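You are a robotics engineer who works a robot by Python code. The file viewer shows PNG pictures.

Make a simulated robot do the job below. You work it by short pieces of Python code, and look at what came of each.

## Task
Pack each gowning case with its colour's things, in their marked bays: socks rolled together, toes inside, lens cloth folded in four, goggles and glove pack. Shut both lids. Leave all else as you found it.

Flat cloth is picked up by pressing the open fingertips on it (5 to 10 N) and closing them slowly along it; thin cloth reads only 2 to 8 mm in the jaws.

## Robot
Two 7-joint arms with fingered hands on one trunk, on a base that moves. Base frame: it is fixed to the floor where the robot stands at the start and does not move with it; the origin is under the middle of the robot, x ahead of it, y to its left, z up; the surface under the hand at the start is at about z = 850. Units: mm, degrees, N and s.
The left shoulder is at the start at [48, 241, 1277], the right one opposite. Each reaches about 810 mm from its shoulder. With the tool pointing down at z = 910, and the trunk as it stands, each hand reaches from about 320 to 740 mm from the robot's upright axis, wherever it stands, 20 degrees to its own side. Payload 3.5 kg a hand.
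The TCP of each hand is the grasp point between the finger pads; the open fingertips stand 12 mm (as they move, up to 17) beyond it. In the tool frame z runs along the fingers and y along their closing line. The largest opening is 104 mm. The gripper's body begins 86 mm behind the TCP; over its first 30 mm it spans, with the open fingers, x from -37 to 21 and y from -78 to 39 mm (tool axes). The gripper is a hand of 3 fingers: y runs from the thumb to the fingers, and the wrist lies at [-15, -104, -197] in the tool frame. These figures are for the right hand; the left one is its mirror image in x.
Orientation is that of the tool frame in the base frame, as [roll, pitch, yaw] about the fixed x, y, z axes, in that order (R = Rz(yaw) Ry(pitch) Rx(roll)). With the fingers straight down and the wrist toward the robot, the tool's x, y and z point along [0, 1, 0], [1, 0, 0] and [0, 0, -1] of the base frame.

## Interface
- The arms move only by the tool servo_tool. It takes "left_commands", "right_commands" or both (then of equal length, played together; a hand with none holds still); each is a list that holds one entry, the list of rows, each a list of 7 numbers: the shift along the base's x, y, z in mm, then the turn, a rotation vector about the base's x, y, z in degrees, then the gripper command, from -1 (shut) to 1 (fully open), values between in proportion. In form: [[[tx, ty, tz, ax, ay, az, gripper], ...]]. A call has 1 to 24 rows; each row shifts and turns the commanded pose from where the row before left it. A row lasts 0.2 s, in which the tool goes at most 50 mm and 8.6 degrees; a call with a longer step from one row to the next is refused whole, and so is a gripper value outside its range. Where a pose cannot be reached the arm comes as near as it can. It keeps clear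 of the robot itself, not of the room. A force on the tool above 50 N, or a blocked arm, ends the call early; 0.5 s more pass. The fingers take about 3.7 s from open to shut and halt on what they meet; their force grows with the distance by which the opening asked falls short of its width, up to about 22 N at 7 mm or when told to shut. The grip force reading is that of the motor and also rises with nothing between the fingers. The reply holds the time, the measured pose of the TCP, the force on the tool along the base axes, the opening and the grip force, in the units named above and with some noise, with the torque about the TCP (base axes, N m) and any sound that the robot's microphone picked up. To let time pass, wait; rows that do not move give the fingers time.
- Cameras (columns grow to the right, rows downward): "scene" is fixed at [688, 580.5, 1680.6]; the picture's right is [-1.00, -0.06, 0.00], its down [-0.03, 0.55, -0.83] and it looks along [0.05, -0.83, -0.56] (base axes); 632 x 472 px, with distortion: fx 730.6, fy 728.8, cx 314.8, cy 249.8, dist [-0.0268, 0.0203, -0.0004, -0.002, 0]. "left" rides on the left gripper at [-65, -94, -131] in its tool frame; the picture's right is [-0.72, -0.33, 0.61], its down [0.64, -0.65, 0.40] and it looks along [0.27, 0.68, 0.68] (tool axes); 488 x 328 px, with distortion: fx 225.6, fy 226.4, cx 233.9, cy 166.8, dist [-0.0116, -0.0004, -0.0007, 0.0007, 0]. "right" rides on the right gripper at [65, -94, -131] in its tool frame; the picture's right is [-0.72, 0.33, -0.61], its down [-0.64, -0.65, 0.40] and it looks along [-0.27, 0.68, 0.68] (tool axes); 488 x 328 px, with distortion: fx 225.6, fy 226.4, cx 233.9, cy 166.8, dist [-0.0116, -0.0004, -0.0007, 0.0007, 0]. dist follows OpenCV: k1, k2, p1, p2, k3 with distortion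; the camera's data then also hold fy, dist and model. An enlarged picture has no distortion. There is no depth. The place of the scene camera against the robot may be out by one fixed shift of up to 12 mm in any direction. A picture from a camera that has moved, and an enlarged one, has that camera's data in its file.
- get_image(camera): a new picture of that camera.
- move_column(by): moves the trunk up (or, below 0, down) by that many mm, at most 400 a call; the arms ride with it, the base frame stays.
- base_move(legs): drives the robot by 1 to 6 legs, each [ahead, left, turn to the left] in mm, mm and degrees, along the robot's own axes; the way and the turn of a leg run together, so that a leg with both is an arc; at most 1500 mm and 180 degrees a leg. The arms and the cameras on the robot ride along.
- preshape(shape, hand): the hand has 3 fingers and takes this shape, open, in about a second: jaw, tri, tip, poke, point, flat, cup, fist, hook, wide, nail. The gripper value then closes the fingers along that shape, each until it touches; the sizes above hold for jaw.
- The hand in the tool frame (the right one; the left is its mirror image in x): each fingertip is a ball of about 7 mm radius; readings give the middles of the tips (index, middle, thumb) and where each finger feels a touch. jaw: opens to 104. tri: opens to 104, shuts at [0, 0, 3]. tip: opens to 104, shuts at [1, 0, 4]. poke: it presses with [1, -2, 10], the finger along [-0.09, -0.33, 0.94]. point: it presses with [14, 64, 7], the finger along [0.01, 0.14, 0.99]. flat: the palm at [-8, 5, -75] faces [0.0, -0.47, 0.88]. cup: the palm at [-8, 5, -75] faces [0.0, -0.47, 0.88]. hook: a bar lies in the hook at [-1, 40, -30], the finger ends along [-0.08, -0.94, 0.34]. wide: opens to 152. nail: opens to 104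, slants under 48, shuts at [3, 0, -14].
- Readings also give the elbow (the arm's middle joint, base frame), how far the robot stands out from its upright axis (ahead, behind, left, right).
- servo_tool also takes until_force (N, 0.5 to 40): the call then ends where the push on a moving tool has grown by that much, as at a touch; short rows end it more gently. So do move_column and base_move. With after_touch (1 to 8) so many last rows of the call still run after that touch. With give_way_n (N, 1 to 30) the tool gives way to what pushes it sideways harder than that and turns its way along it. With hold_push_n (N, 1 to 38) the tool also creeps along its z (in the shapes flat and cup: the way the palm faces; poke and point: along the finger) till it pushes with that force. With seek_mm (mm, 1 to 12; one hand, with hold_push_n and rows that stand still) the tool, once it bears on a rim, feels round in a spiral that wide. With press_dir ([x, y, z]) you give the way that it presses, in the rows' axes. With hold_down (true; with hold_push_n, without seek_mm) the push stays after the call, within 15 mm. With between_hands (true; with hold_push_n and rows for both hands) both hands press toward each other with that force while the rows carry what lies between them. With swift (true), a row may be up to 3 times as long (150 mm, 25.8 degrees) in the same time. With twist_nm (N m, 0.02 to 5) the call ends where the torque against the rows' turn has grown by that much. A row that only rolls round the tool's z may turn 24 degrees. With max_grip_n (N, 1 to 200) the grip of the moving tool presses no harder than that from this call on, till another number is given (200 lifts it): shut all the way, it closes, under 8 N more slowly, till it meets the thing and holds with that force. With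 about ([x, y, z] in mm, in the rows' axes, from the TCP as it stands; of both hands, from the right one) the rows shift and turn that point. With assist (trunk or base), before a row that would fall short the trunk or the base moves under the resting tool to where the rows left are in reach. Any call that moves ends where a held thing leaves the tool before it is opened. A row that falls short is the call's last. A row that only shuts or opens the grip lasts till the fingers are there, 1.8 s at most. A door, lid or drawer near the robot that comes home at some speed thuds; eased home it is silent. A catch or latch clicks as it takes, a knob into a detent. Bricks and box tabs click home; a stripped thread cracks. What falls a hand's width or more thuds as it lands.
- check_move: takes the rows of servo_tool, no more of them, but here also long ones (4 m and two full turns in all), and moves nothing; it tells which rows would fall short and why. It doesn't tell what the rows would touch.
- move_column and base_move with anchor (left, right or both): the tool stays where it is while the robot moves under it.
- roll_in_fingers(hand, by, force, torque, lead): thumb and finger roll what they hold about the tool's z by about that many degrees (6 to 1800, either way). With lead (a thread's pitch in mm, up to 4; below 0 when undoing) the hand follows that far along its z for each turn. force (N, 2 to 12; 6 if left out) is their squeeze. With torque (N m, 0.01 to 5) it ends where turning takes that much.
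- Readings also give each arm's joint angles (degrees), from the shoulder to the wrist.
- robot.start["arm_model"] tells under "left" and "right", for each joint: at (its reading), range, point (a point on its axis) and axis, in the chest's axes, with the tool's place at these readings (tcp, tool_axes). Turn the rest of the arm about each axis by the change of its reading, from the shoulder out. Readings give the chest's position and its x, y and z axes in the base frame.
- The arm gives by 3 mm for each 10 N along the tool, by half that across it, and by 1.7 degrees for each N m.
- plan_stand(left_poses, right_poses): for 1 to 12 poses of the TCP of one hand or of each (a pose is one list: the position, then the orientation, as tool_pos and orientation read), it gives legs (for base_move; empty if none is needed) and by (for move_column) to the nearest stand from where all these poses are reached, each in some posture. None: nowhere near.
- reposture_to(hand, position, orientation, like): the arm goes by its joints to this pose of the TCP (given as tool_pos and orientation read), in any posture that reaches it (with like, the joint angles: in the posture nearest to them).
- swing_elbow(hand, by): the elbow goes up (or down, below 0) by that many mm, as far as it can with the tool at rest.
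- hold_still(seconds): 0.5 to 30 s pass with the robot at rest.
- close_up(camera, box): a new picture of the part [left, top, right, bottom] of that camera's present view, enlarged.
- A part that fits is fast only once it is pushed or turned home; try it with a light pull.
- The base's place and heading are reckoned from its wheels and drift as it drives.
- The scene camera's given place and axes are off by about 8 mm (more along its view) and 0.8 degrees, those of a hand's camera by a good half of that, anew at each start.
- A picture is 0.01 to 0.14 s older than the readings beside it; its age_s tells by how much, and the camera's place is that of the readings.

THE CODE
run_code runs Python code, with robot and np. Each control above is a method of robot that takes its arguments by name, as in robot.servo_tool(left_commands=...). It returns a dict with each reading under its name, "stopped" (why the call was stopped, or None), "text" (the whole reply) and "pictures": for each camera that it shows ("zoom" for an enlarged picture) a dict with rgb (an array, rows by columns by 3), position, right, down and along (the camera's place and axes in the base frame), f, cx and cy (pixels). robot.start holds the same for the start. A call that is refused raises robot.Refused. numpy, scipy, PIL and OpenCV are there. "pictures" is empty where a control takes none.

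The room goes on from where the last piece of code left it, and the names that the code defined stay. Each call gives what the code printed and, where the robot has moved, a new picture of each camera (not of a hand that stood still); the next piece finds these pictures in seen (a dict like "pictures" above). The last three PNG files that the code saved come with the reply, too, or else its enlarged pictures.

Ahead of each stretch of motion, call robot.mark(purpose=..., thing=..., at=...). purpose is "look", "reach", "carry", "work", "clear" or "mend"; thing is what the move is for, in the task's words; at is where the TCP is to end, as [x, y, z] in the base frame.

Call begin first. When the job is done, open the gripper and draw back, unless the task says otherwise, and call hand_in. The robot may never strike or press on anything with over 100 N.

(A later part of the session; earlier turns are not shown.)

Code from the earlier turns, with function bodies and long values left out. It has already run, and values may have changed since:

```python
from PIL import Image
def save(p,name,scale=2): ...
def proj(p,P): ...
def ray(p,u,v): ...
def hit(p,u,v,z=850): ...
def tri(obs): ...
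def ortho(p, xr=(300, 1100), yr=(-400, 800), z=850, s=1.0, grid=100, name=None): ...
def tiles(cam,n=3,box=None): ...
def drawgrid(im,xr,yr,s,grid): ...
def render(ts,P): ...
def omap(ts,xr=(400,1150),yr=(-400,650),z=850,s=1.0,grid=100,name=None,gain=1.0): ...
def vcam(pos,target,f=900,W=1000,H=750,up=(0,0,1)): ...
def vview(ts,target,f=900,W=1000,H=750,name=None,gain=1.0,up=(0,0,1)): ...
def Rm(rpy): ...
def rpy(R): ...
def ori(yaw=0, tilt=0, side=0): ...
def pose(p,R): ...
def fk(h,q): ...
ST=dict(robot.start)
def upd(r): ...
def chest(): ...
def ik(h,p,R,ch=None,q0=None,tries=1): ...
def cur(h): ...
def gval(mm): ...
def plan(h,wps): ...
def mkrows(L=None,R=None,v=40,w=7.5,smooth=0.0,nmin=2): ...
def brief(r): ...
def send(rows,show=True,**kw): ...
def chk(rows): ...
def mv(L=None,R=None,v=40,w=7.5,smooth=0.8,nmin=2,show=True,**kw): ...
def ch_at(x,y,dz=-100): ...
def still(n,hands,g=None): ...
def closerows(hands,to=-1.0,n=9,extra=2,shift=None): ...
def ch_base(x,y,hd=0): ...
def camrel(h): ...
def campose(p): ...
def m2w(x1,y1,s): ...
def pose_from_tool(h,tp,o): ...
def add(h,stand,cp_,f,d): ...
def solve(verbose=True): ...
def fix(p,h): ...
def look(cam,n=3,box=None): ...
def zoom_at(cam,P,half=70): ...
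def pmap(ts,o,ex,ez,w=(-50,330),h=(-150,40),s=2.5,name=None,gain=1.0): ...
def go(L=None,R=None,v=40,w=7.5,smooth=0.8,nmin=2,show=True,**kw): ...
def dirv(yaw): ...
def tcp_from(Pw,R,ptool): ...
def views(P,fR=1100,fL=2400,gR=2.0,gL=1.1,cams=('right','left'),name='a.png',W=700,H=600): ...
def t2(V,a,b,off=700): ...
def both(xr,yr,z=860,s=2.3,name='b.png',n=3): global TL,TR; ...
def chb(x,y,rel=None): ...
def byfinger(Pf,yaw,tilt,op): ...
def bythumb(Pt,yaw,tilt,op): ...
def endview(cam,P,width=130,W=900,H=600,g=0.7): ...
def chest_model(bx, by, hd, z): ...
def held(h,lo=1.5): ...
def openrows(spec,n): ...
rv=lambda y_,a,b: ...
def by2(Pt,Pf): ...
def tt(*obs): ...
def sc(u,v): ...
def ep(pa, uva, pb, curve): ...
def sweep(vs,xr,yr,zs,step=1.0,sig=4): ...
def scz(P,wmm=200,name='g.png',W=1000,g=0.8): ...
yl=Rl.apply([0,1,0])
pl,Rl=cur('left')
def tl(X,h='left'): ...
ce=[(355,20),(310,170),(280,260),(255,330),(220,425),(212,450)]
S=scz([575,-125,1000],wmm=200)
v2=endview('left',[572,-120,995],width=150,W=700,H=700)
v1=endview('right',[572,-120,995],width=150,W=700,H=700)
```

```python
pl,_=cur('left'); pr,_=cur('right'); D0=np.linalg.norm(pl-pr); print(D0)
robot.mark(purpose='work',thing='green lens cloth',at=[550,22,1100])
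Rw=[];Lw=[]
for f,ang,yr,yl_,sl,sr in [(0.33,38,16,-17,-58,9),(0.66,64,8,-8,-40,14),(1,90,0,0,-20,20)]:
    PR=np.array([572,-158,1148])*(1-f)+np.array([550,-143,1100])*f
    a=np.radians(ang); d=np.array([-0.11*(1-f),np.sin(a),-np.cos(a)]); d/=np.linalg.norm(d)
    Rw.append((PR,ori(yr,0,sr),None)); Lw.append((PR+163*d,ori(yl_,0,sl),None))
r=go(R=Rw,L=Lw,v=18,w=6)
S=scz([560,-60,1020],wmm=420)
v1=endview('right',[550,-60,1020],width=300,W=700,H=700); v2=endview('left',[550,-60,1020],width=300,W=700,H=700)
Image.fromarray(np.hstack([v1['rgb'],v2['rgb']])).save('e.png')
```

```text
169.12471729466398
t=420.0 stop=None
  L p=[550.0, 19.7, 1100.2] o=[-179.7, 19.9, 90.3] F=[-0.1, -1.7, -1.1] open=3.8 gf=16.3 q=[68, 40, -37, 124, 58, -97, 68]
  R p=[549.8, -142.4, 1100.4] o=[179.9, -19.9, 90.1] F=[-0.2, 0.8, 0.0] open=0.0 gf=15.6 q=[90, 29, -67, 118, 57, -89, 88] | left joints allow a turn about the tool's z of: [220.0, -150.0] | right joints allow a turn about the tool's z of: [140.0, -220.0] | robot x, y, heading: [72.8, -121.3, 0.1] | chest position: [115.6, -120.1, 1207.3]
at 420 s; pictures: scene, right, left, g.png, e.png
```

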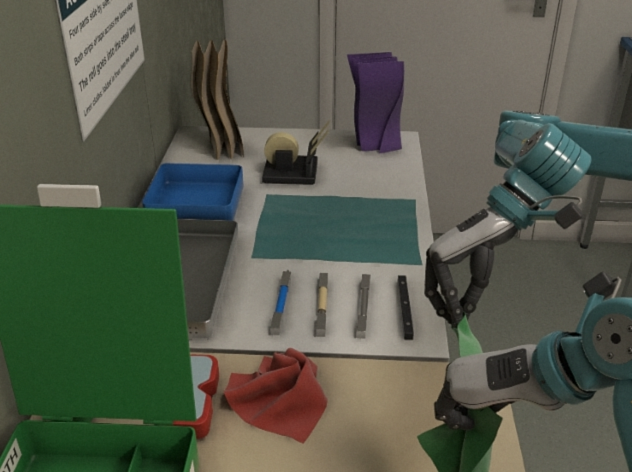

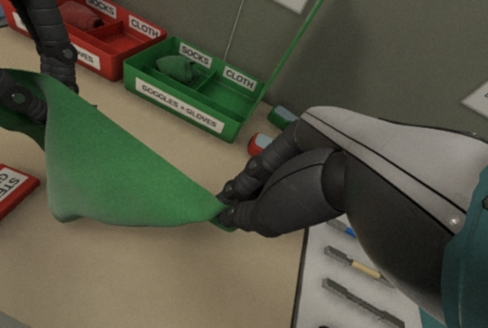

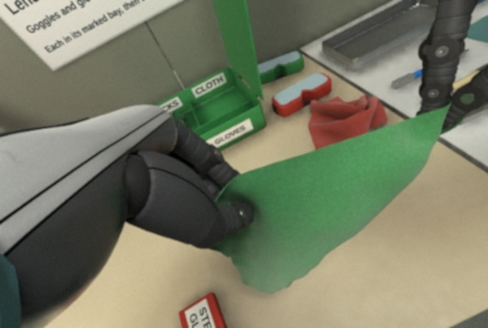

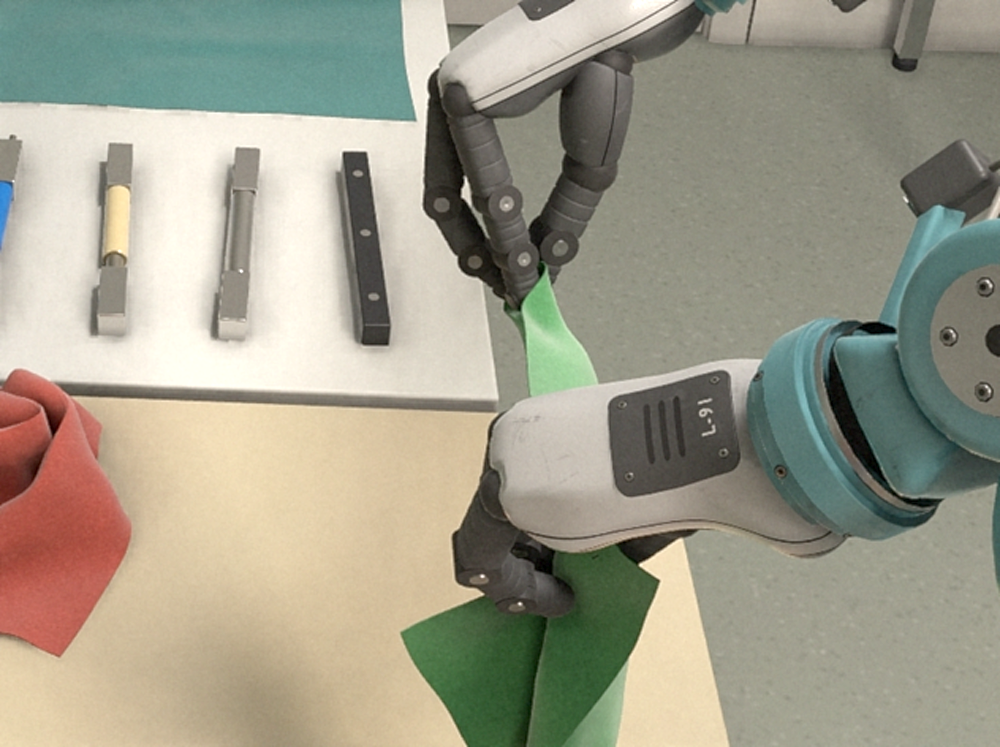

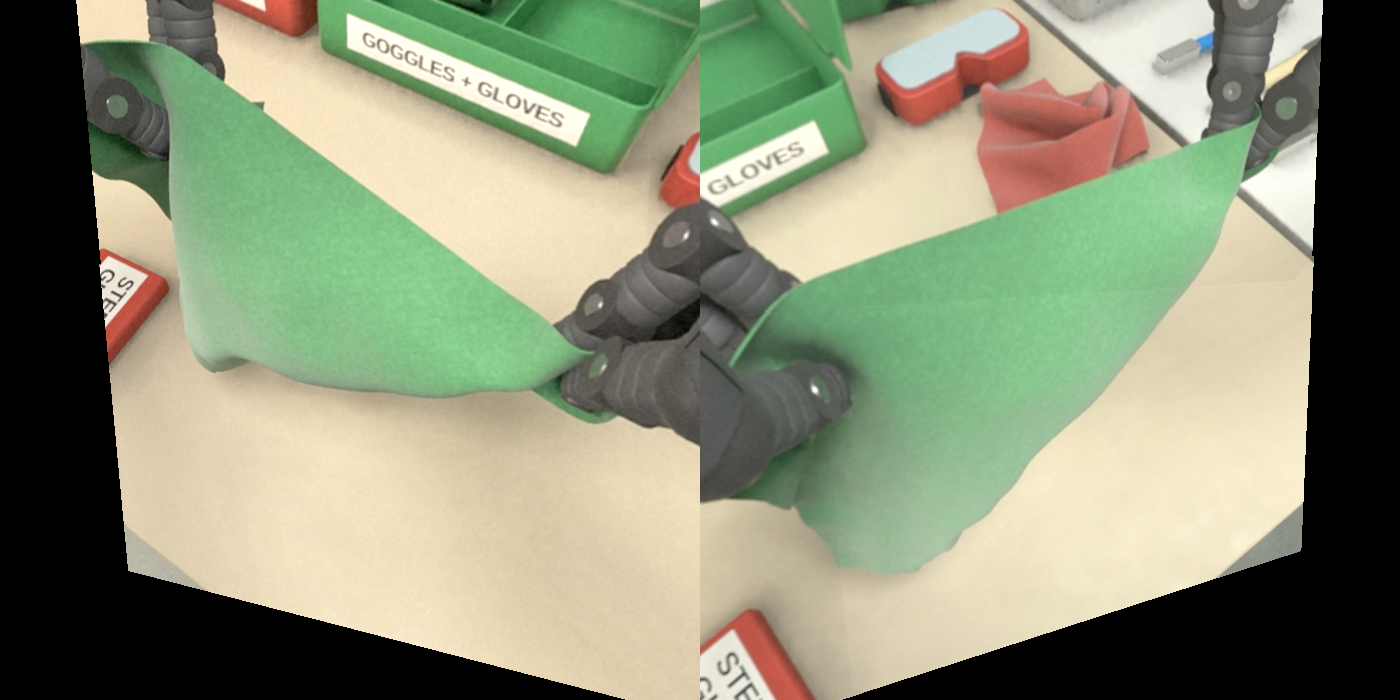

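```python
robot.mark(purpose='mend',thing='green lens cloth',at=[556,-95,985])
Rw=[];Lw=[]
for f,ang,yr,yl_,sl,sr in [(0.33,65,8,-8,-38,16),(0.66,40,16,-17,-56,10),(1,17.5,24,-26,-72,5)]:
    PR=np.array([550,-143,1100])*(1-f)+np.array([572,-158,1148])*f
    a=np.radians(ang); d=np.array([-0.11*f,np.sin(a),-np.cos(a)]); d/=np.linalg.norm(d)
    Rw.append((PR,ori(yr,0,sr),None)); Lw.append((PR+167*d,ori(yl_,0,sl),None))
r=go(R=Rw,L=Lw,v=20,w=6)
pl,Rl=cur('left'); yl=Rl.apply([0,1,0]); zl=Rl.apply([0,0,1])
r=send(openrows({'left':(18,-3*yl,[0,0,0])},4),show=False)
r=go(L=[(pl-3*yl-15*zl+[0,0,-8],Rl,18)],v=5)
S=scz([570,-120,1000],wmm=200)
v2=endview('left',[565,-115,995],width=150,W=700,H=700); v1=endview('right',[565,-115,995],width=150,W=700,H=700)
Image.fromarray(np.hstack([v1['rgb'],v2['rgb']])).save('e.png')
```

```text
t=422.9 stop=None
  L p=[553.9, -108.3, 989.8] o=[179.0, 72.1, 63.1] F=[0.1, -1.2, -1.0] open=3.4 gf=16.1 q=[37, 24, -30, 92, 95, -56, 20]
  R p=[571.5, -158.1, 1148.0] o=[180.0, -5.2, 114.3] F=[-0.4, 0.1, -0.2] open=0.0 gf=15.6 q=[99, 27, -66, 104, 71, -87, 51] | left joints allow a turn about the tool's z of: [80.0, -140.0] | right joints allow a turn about the tool's z of: [130.0, -120.0] | robot x, y, heading: [72.8, -121.2, 0.1] | chest position: [115.4, -120.1, 1207.8]
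t=425.9 stop=None
  L p=[557.2, -93.4, 985.9] o=[179.3, 71.9, 63.5] F=[-0.2, -1.4, -0.7] open=16.1 gf=0.0 q=[37, 25, -28, 91, 97, -57, 18]
  R p=[571.4, -158.0, 1147.7] o=[180.0, -5.2, 114.2] F=[-0.4, 0.1, -0.3] open=0.0 gf=15.7 q=[99, 27, -66, 104, 71, -87, 51] | left joints allow a turn about the tool's z of: [80.0, -140.0] | robot x, y, heading: [72.8, -121.3, 0.1] | chest position: [115.5, -120.0, 1207.8]
at 426 s; pictures: scene, right, left, g.png, e.png
```

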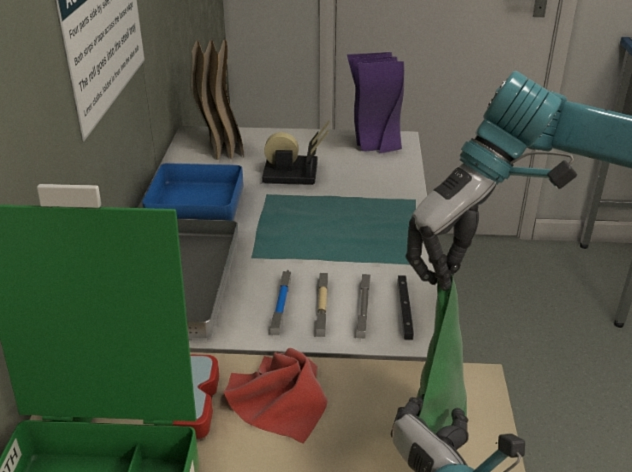

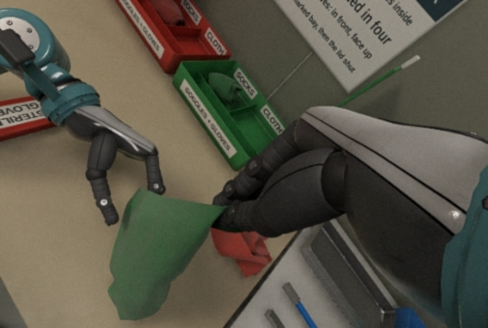

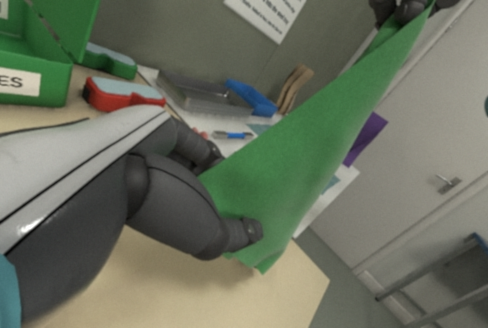

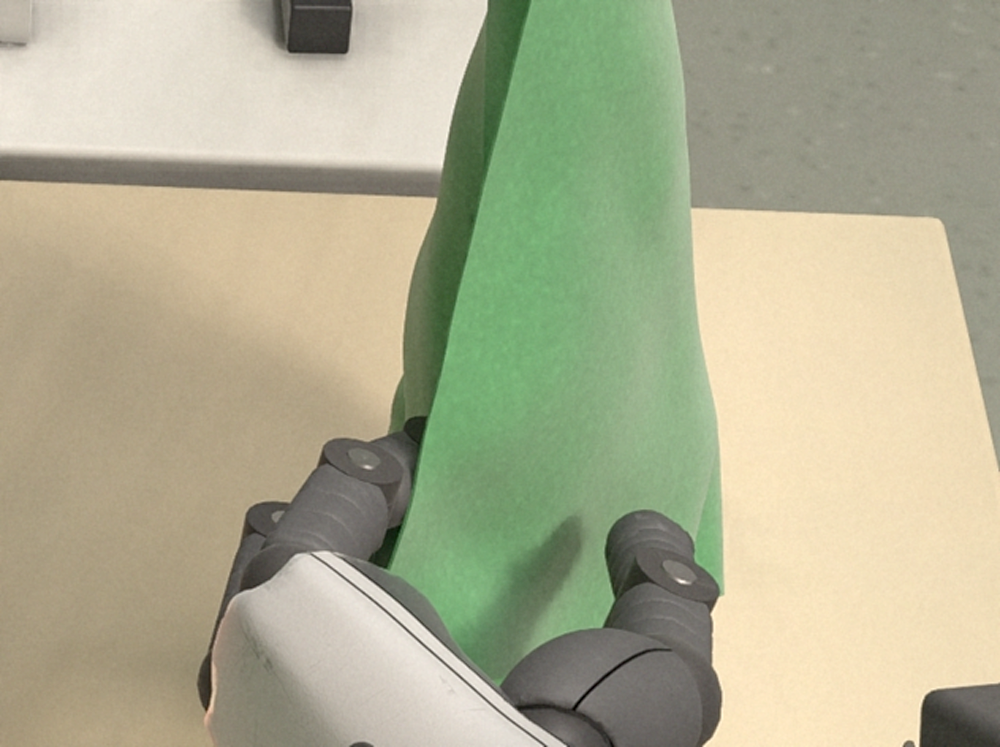

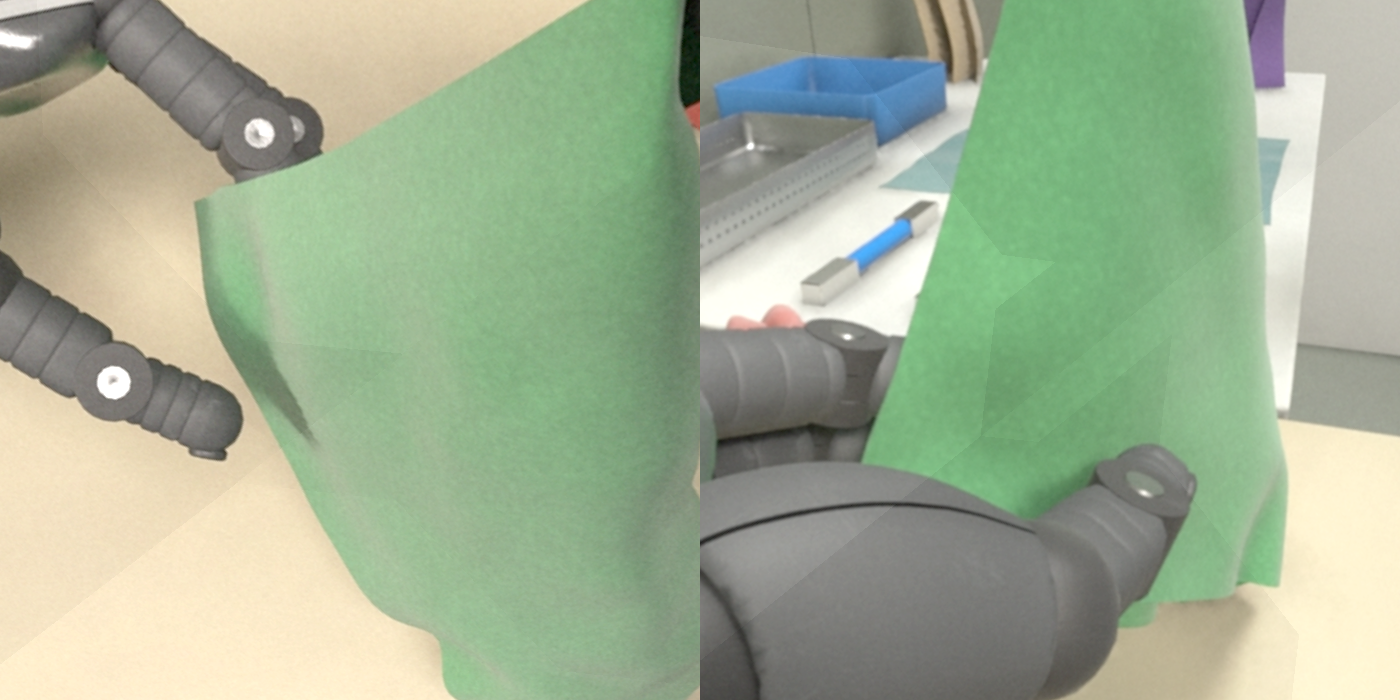

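```python
r=go(R=[([580,-165,1148],ori(112,8),None)],L=[([592,-68,992],ori(-35,0,-70),24)],v=14,w=6.5)
S=scz([575,-130,1000],wmm=240)
v2=endview('left',[570,-130,990],width=190,W=700,H=700); v1=endview('right',[570,-130,990],width=190,W=700,H=700)
Image.fromarray(np.hstack([v1['rgb'],v2['rgb']])).save('e.png')
```

```text
t=429.9 stop=None
  L p=[592.0, -68.7, 991.9] o=[179.4, 70.4, 54.1] F=[0.4, -1.3, -1.1] open=22.6 gf=0.0 q=[49, 21, -28, 70, 104, -73, 5]
  R p=[580.0, -165.1, 1147.8] o=[172.1, -0.1, -158.1] F=[-0.2, 0.7, -0.1] open=0.0 gf=16.0 q=[93, 14, -53, 61, 110, -99, -57] | left joints allow a turn about the tool's z of: [40.0, -110.0] | right joints allow a turn about the tool's z of: [220.0, -30.0] | robot x, y, heading: [72.8, -121.3, 0.1] | chest position: [115.7, -120.1, 1207.3]
at 432 s; pictures: scene, right, left, g.png, e.png
```

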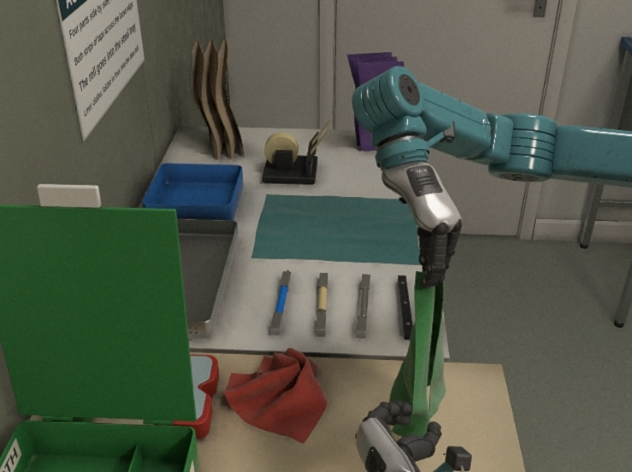

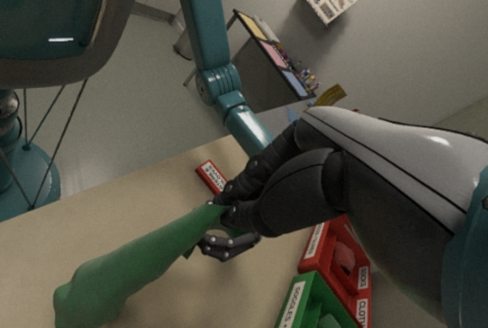

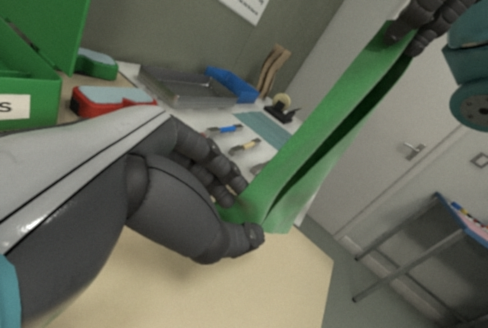

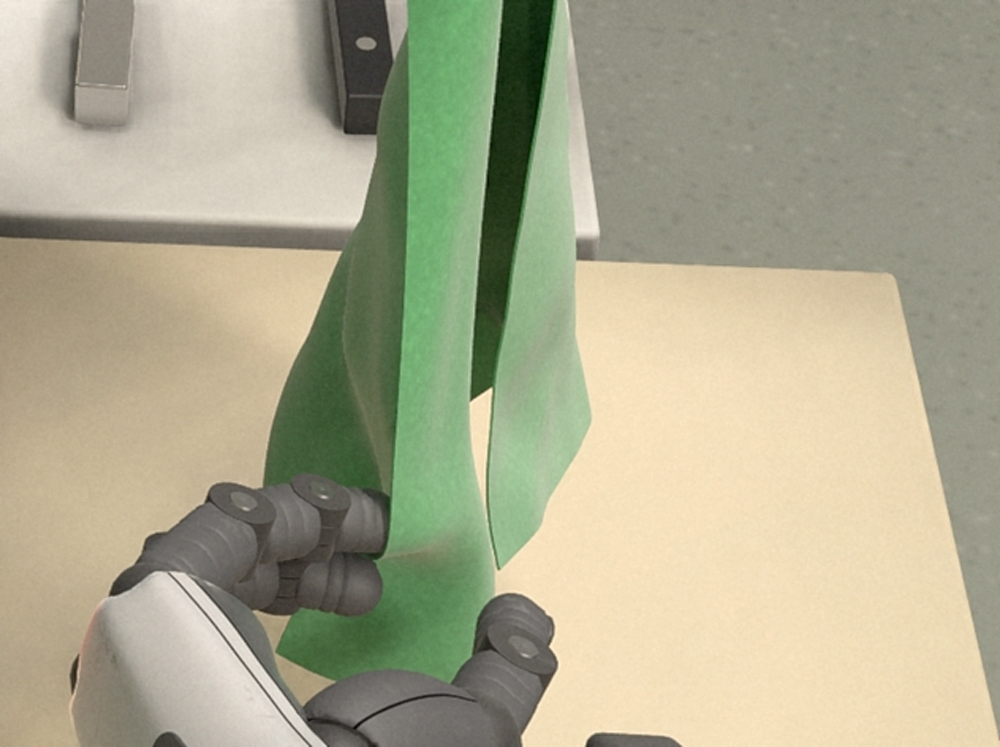

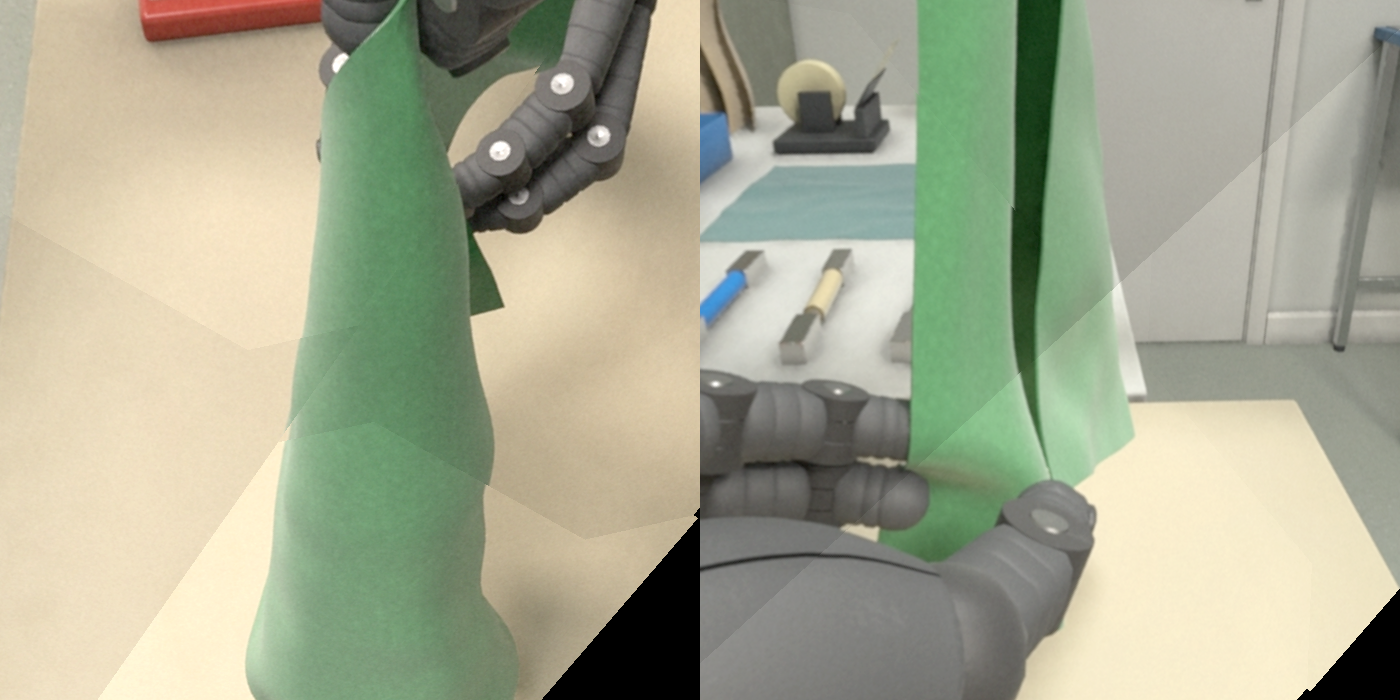

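```python
pl,Rl=cur('left'); T=[(pl+Rl.apply(t)).round(1) for t in ST['left_fingertips']]; print(T,ST['left_fingertips'],ST.get('left_touch'))
S2=scz(list(T[0]),wmm=60,W=900)
a=endview('left',T[0]+[0,0,-8],width=60,W=700,H=600); b=endview('right',T[0],width=70,W=700,H=600)
Image.fromarray(np.hstack([a['rgb'],b['rgb']])).save('e.png')
```

```text
[array([604.2, -84.1, 996.5]), array([607. , -79.5, 980.4]), array([574.9, -59.5, 990.2])] [[-6.1, 18.9, 3.7], [10.8, 18.5, 4.0], [0.7, -19.3, 2.8]] [[-9.1, 15.6, 12.4], None, None]
at 432 s; pictures: g.png, e.png
```

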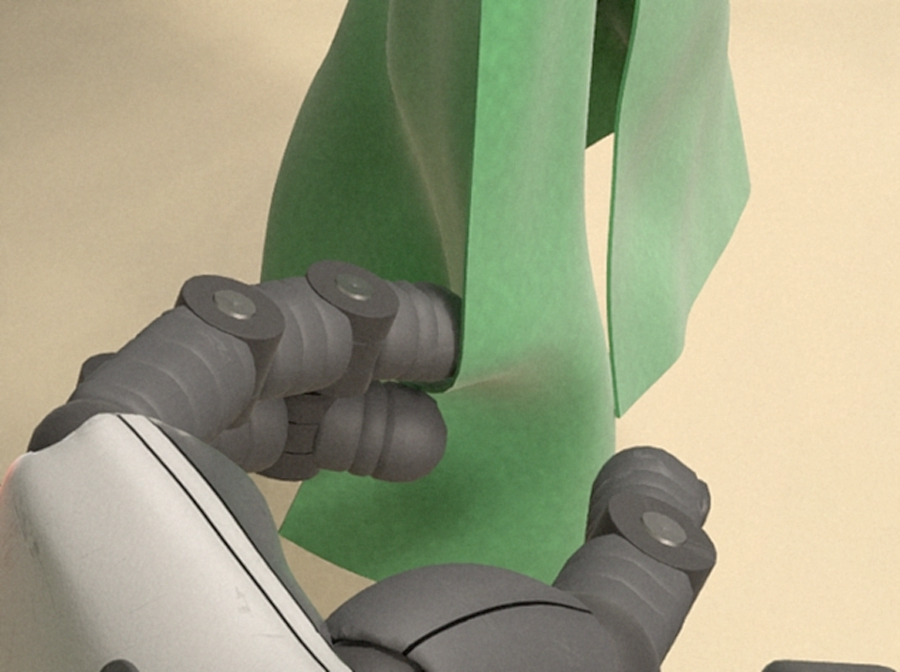

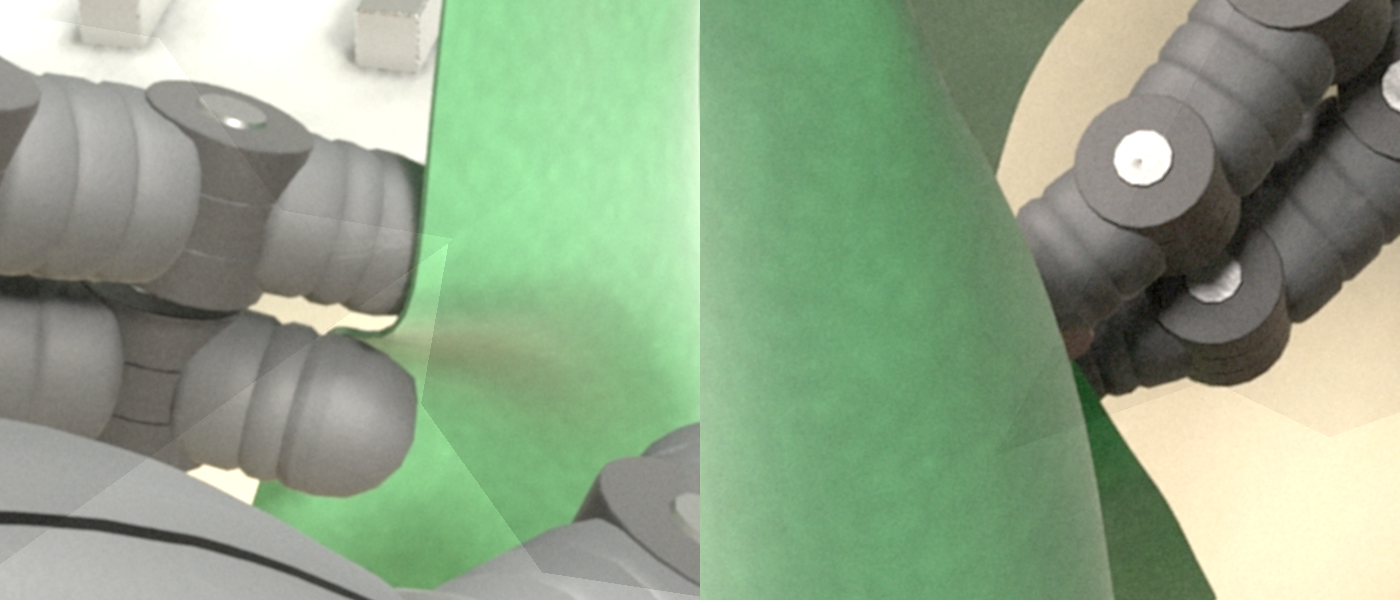

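```python
r=go(L=[([632,-58,990],ori(-28,0,-68),24)],v=6,w=5,until_force=5)
S=scz([590,-120,1000],wmm=280)
v2=endview('left',[580,-125,990],width=200,W=700,H=700); v1=endview('right',[580,-125,990],width=200,W=700,H=700)
Image.fromarray(np.hstack([v1['rgb'],v2['rgb']])).save('e.png')
```

```text
t=433.8 stop=None
  L p=[632.2, -58.3, 990.4] o=[-180.0, 68.0, 61.9] F=[0.3, -1.4, -1.4] open=24.1 gf=0.0 q=[52, 20, -28, 65, 100, -69, 5]
  R p=[580.1, -165.3, 1147.6] o=[172.2, -0.2, -158.3] F=[-0.4, 0.4, -0.2] open=0.0 gf=15.9 q=[93, 14, -53, 61, 110, -99, -57] | left joints allow a turn about the tool's z of: [40.0, -100.0] | robot x, y, heading: [72.8, -121.2, 0.1] | chest position: [115.7, -120.1, 1207.3]
at 435 s; pictures: scene, left, g.png, e.png
```

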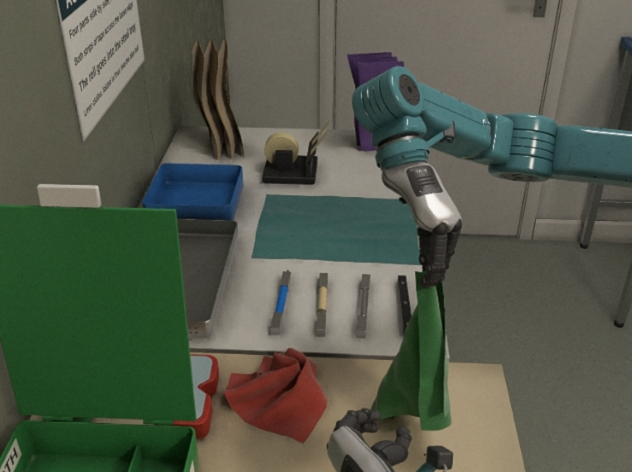

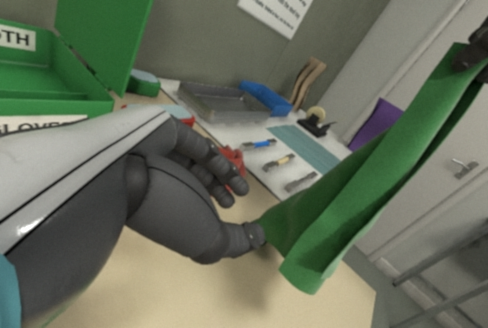

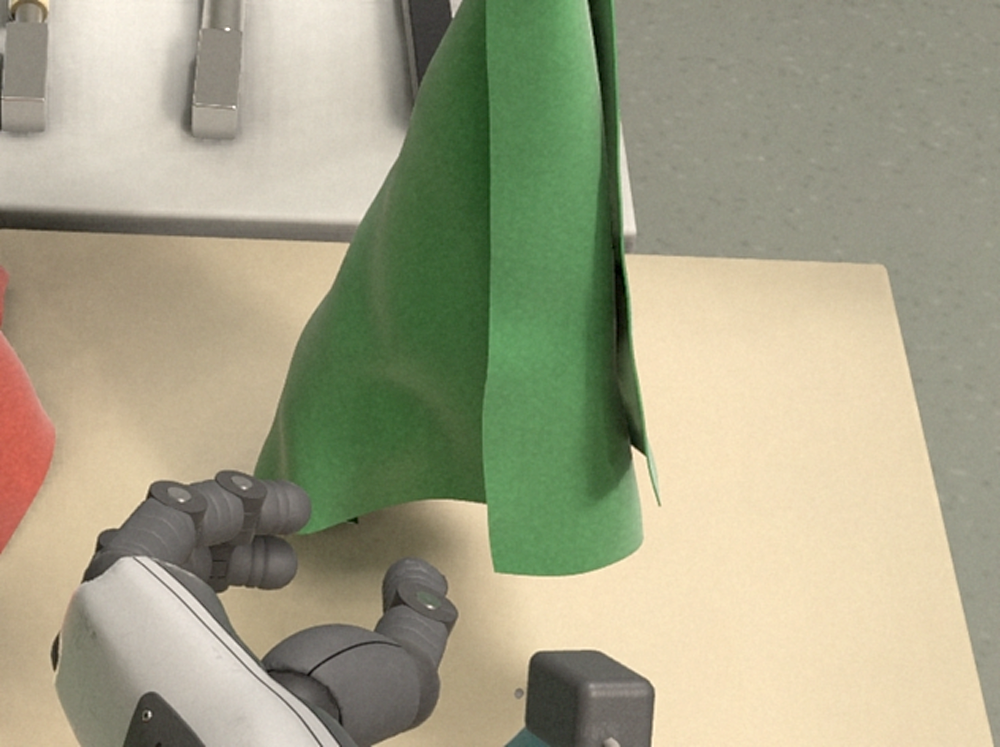

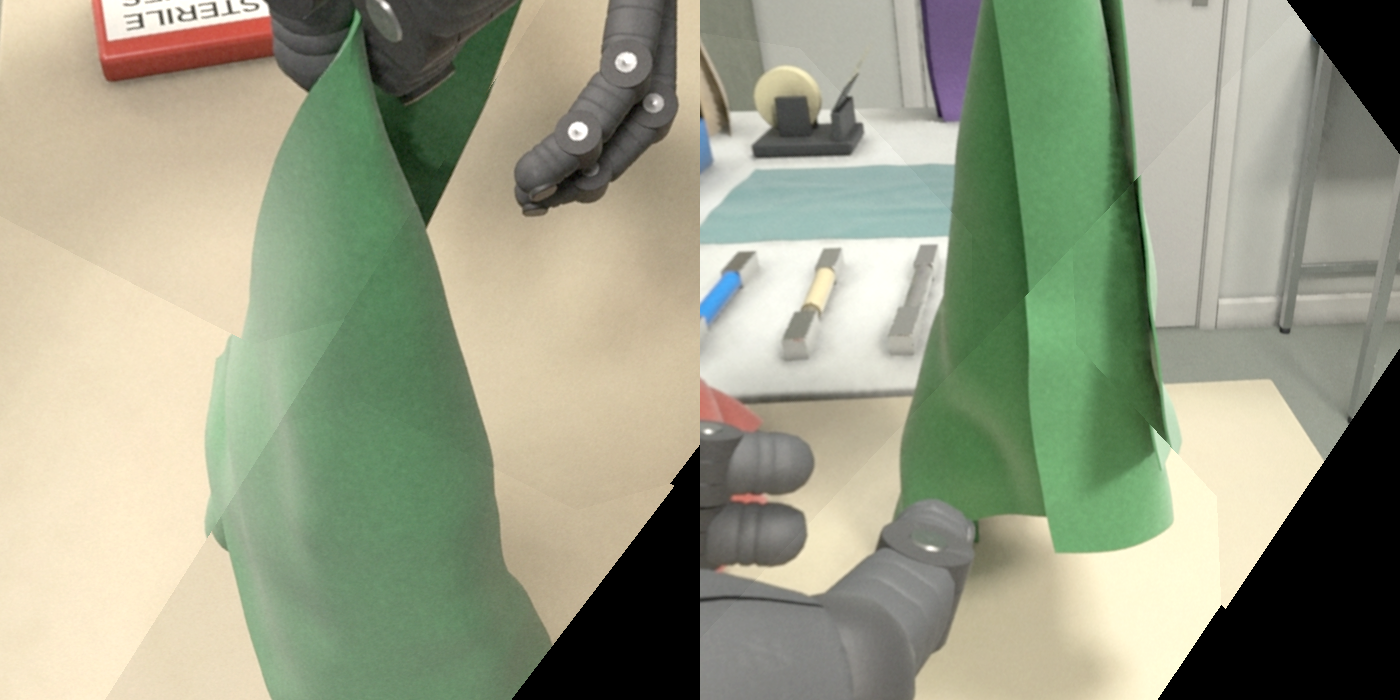

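```python
print('D',tt((S,494,572),(v2,355,552)))
print('A',tt((S,660,505),(v1,208,533)),tt((S,660,505),(v1,232,337)),tt((S,660,505),(v2,481,445)))
print('Dfold',tt((S,641,540),(v2,473,520)))
pr,_=cur('right')
for nm,uv in dict(A=(660,505),Dfold=(641,540),D=(494,572),A2=(648,455)).items():
    print(nm,[(hit(S,*uv,z).round(0).tolist(),round(np.linalg.norm(hit(S,*uv,z)-pr)),proj(v1,np.array([hit(S,*uv,z)]))[0].round().tolist(),proj(v2,np.array([hit(S,*uv,z)]))[0].round().tolist()) for z in (900,920,940,960)])
b=endview('right',[550,-140,950],width=90,W=700,H=700); a=endview('left',[550,-140,970],width=90,W=700,H=700)
Image.fromarray(np.hstack([b['rgb'],a['rgb']])).save('e.png')
S2=scz([555,-140,990],wmm=120,W=900)
```

```text
D ([577.0, -164.6, 875.5], array([2.4, 2.4]))
A ([533.4, -148.3, 923.0], array([2., 2.])) ([545.2, -103.6, 969.4], array([0.4, 0.4])) ([545.3, -102.4, 970.9], array([0.3, 0.3]))
Dfold ([538.7, -137.6, 916.4], array([3.2, 3.2]))
A [([531.0, -170.0, 900.0], 253, [217.0, 623.0], [465.0, 492.0]), ([535.0, -151.0, 920.0], 233, [220.0, 544.0], [469.0, 482.0]), ([539.0, -132.0, 940.0], 214, [224.0, 463.0], [474.0, 470.0]), ([543.0, -113.0, 960.0], 198, [227.0, 378.0], [480.0, 455.0])]
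Dfold [([538.0, -156.0, 900.0], 251, [236.0, 579.0], [454.0, 517.0]), ([542.0, -137.0, 920.0], 233, [239.0, 502.0], [458.0, 508.0]), ([546.0, -118.0, 940.0], 216, [242.0, 423.0], [462.0, 498.0]), ([549.0, -99.0, 960.0], 201, [246.0, 340.0], [467.0, 485.0])]
D [([583.0, -141.0, 900.0], 249, [362.0, 524.0], [340.0, 551.0]), ([585.0, -122.0, 920.0], 232, [364.0, 449.0], [335.0, 545.0]), ([588.0, -104.0, 940.0], 217, [367.0, 372.0], [328.0, 537.0]), ([591.0, -85.0, 960.0], 204, [369.0, 292.0], [321.0, 527.0])]
A2 [([532.0, -191.0, 900.0], 253, [224.0, 685.0], [451.0, 461.0]), ([536.0, -171.0, 920.0], 232, [228.0, 603.0], [454.0, 450.0]), ([540.0, -151.0, 940.0], 212, [232.0, 519.0], [457.0, 436.0]), ([544.0, -132.0, 960.0], 194, [236.0, 431.0], [461.0, 420.0])]
at 437 s; pictures: e.png, g.png
```

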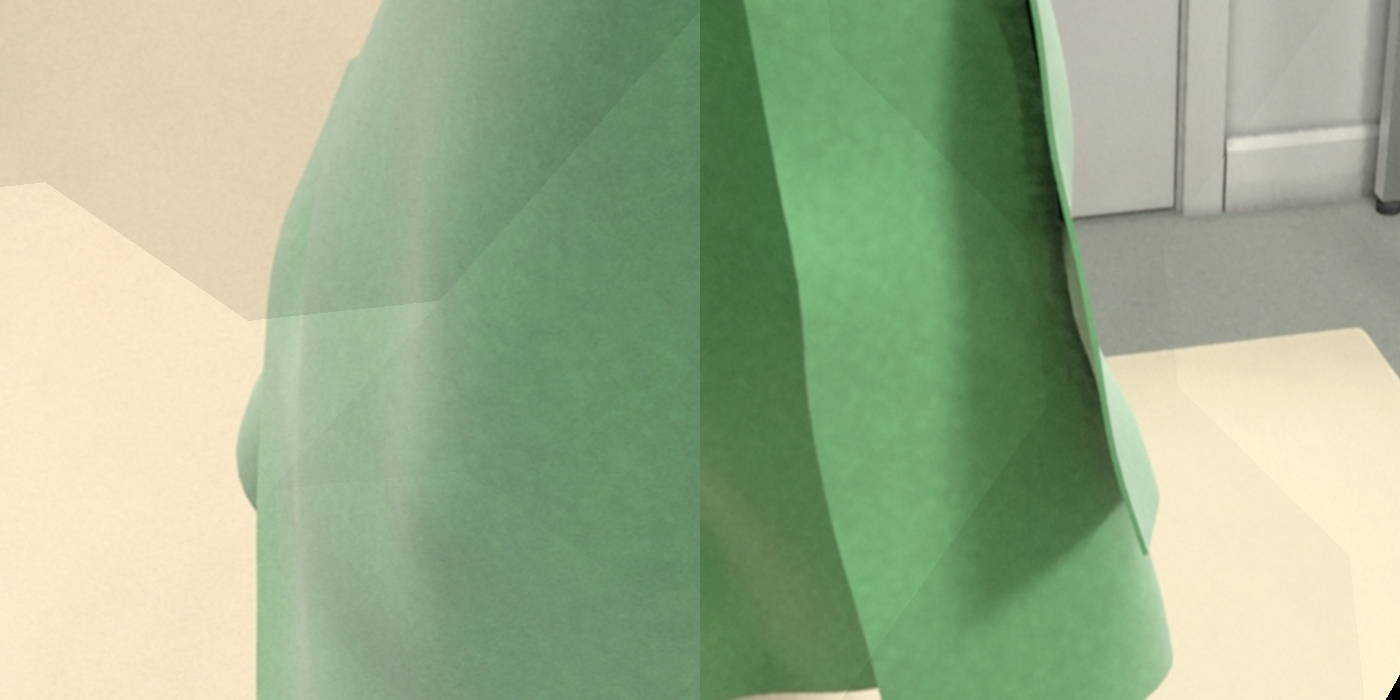

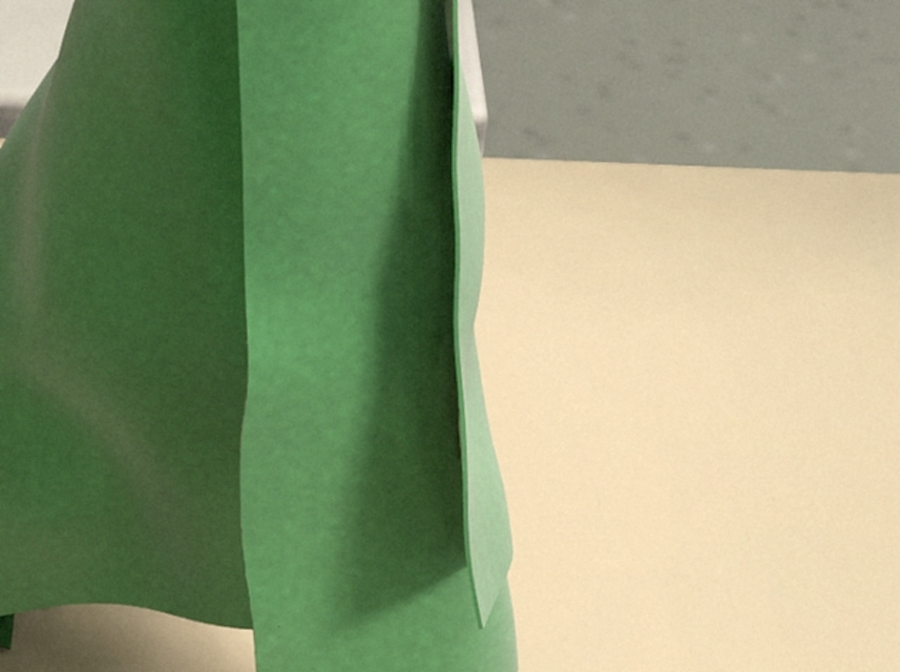

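```python
robot.mark(purpose='reach',thing='green lens cloth',at=[550,-121,992])
Rl=ori(-4,0,-72); zl=Rl.apply([0,0,1]); tgt=np.array([549.5,-121,991.])
r=go(L=[([580,-62,1005],ori(-14,0,-70),20),(tgt-38*zl,Rl,18),(tgt-20*zl,Rl,18)],v=14,w=5)
r=go(L=[(tgt,Rl,18)],v=6)
S=scz([555,-125,995],wmm=160)
v2=endview('left',[552,-125,990],width=120,W=700,H=700); v1=endview('right',[552,-125,990],width=120,W=700,H=700)
Image.fromarray(np.hstack([v1['rgb'],v2['rgb']])).save('e.png')
```

```text
t=439.3 stop=None
  L p=[550.6, -101.4, 996.4] o=[180.0, 71.8, 86.4] F=[-0.2, -1.8, -1.7] open=19.3 gf=0.0 q=[25, 29, -29, 115, 59, -39, 57]
  R p=[580.1, -165.2, 1147.6] o=[172.2, -0.2, -158.3] F=[-0.6, 0.7, -0.4] open=0.0 gf=15.5 q=[93, 14, -53, 61, 110, -99, -57] | left joints allow a turn about the tool's z of: [10.0, -140.0] | robot x, y, heading: [72.8, -121.2, 0.1] | chest position: [115.9, -120.0, 1206.4]
t=440.5 stop=None
  L p=[549.6, -121.2, 991.0] o=[-180.0, 71.9, 85.9] F=[-1.3, -1.5, -1.6] open=19.3 gf=0.0 q=[26, 26, -31, 113, 56, -40, 58]
  R p=[580.1, -165.2, 1147.6] o=[172.2, -0.2, -158.3] F=[-0.5, 0.6, -0.2] open=0.0 gf=15.5 q=[93, 14, -53, 61, 110, -99, -57] | left joints allow a turn about the tool's z of: [10.0, -140.0] | robot x, y, heading: [72.8, -121.2, 0.1] | chest position: [115.9, -120.0, 1206.4]
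at 441 s; pictures: scene, left, g.png, e.png
```

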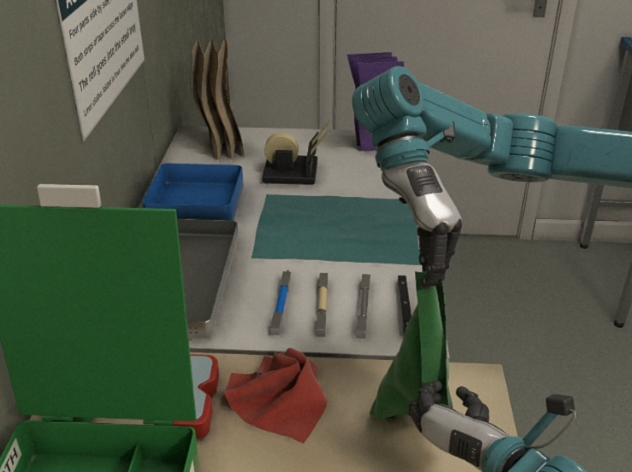

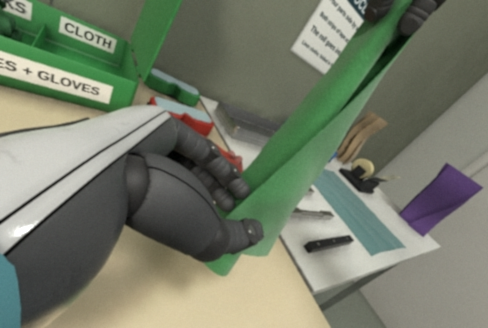

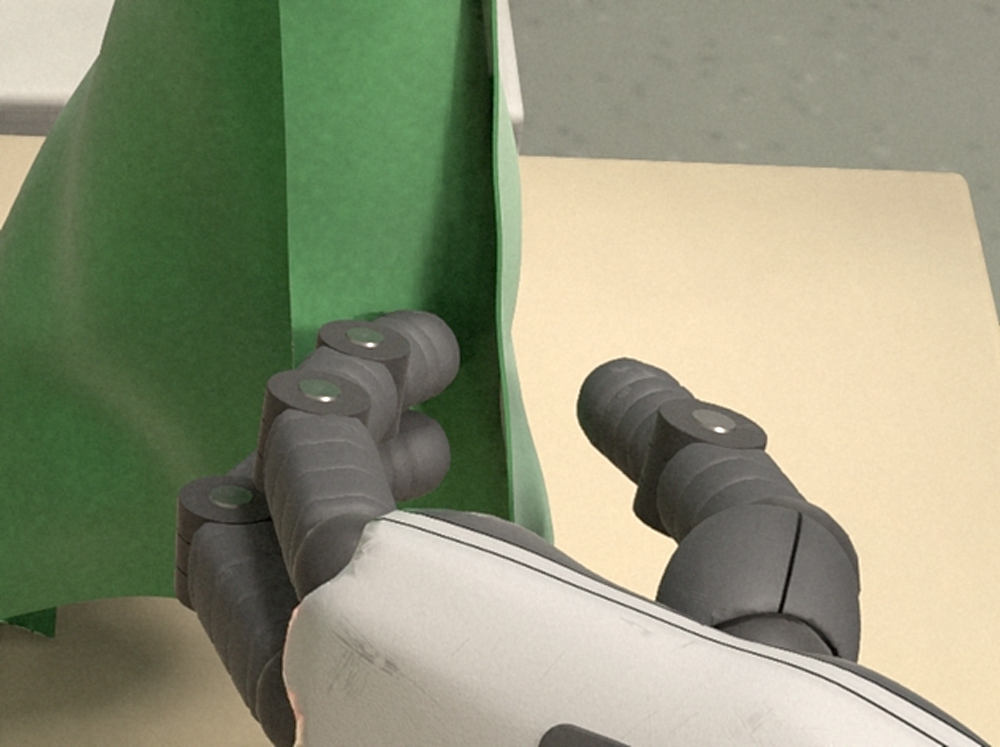

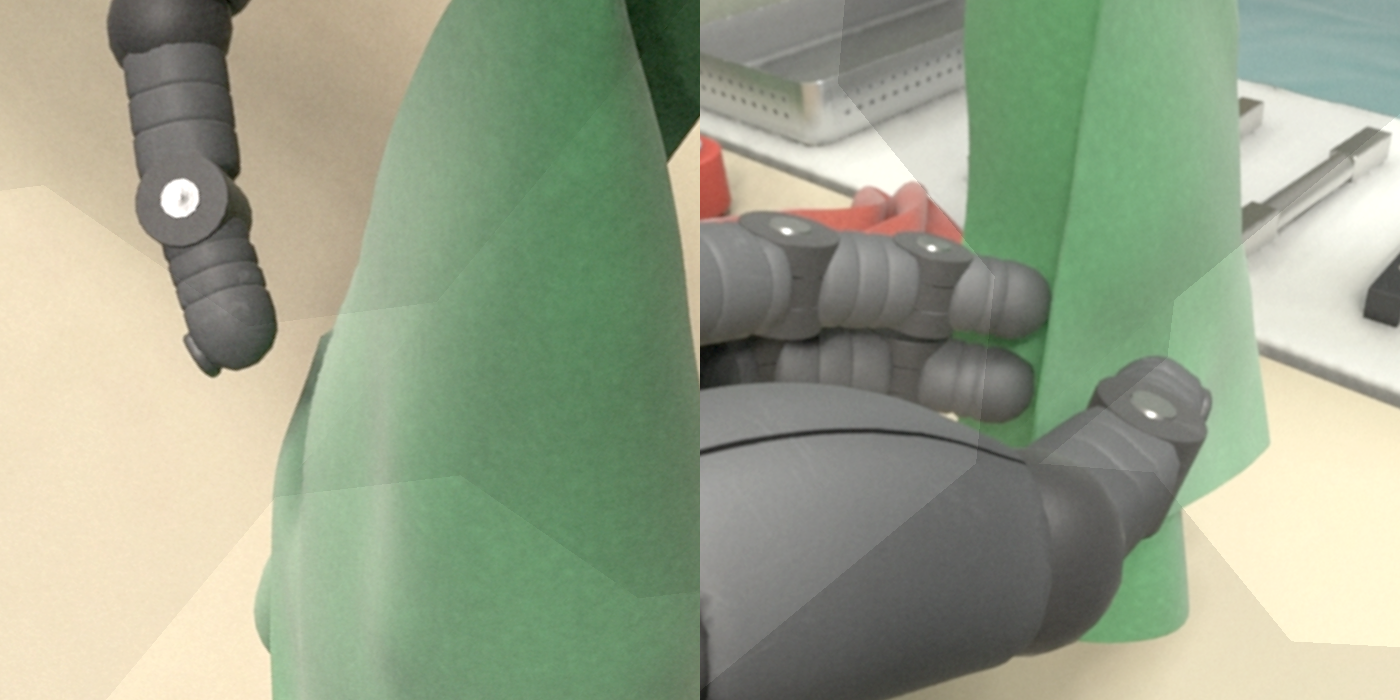

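```python
ce=[(494,0),(496,200),(500,330),(508,420),(512,510),(520,600)]
for uv in [(400,20),(375,150),(352,290),(340,380),(336,440)]:
    X,e=ep(v2,uv,S,ce); print(uv,X,e,tl(X))
print('A in tool',tl([545.3,-103,970]),ST['left_fingertips'])
```

```text
(400, 20) [ 558.9 -147.1 1039.7] 0.15 [-54.1  11.1   8.8]
(375, 150) [ 557.5 -139.  1020.5] 0.15 [-33.4   9.2   7.2]
(352, 290) [ 555.3 -129.7  998.5] 0.03 [-9.6  6.3  5.3]
(340, 380) [ 553.2 -123.7  983.9] 0.08 [6.1 3.8 4.3]
(336, 440) [ 551.9 -120.8  972.9] 0.02 [17.4  2.3  5.1]
A in tool [ 25.5  -5.6 -10.4] [[-6.0, 15.4, 4.2], [10.5, 16.0, 4.2], [0.3, -17.3, 2.6]]
at 441 s; pictures: none, as the robot has not moved
```

```python
pl,Rl=cur('left'); T=np.array([(pl+Rl.apply(t)) for t in ST['left_fingertips']])
print(proj(S,T).round(),proj(v2,T).round(),proj(v1,T).round())
print('seen scene: idx (416,355) mid (406,455) thumb (622,403); left: idx (310,299) mid (295,384) thumb(455,398); right thumb (231,324)')
cl=[(400,20),(375,150),(352,290),(340,380),(336,440),(332,520)]
X,e=ep(v1,(330,335),v2,cl); print('A right-left',X,e,tl(X),np.linalg.norm(X-cur('right')[0]))
```

```text
[[440. 360.]
 [427. 455.]
 [649. 421.]] [[305. 292.]
 [285. 375.]
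 [438. 401.]] [[423. 353.]
 [427. 375.]
 [236. 331.]]
seen scene: idx (416,355) mid (406,455) thumb (622,403); left: idx (310,299) mid (295,384) thumb(455,398); right thumb (231,324)
A right-left [ 547.9 -116.   980.1] 0.01 [11.9 -2.1 -1.4] 177.52106917208437
at 441 s; pictures: none, as the robot has not moved
```

```python
pl,Rl=cur('left'); yl=Rl.apply([0,1,0]); zl=Rl.apply([0,0,1])
r=go(L=[(pl+13*zl-4*yl+[0,0,-4],Rl,18)],v=5)
S=scz([555,-130,990],wmm=160,name='g0.png')
r=send(closerows(['left'],n=5,extra=3,shift={'left':7*yl}),max_grip_n=16)
print(ST['left_fingertips'])
S=scz([555,-130,990],wmm=160)
v2=endview('left',[552,-130,985],width=120,W=700,H=700); v1=endview('right',[552,-130,985],width=120,W=700,H=700)
Image.fromarray(np.hstack([v1['rgb'],v2['rgb']])).save('e.png')
```

```text
t=441.8 stop=None
  L p=[545.0, -133.1, 982.9] o=[-180.0, 71.9, 85.9] F=[-0.3, -1.6, -1.4] open=19.3 gf=0.0 q=[25, 24, -32, 113, 54, -39, 58]
  R p=[580.1, -165.2, 1147.6] o=[172.2, -0.2, -158.3] F=[-0.7, 0.8, -0.2] open=0.0 gf=16.2 q=[93, 14, -53, 61, 110, -99, -57] | left joints allow a turn about the tool's z of: [10.0, -140.0] | robot x, y, heading: [72.8, -121.2, 0.1] | chest position: [115.8, -120.0, 1206.4]
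t=444.2 stop=None
  L p=[552.2, -133.5, 982.7] o=[-180.0, 71.9, 85.9] F=[-0.9, -2.1, -0.9] open=0.0 gf=15.2 q=[26, 24, -32, 111, 55, -39, 57]
  R p=[580.1, -165.2, 1147.5] o=[172.2, -0.2, -158.3] F=[-0.6, 0.7, -0.3] open=0.0 gf=16.4 q=[93, 14, -53, 61, 110, -99, -57] | left_mean force: [-0.9, -1.79, -1.2] | right_mean force: [-0.57, 0.73, -0.2] | left joints allow a turn about the tool's z of: [10.0, -140.0] | robot x, y, heading: [72.8, -121.2, 0.1] | chest position: [115.8, -120.0, 1206.4]
[[-3.0, 2.0, 4.1], [12.4, -0.1, 4.1], [1.5, -8.9, 4.0]]
at 445 s; pictures: scene, left, g0.png, g.png, e.png
```

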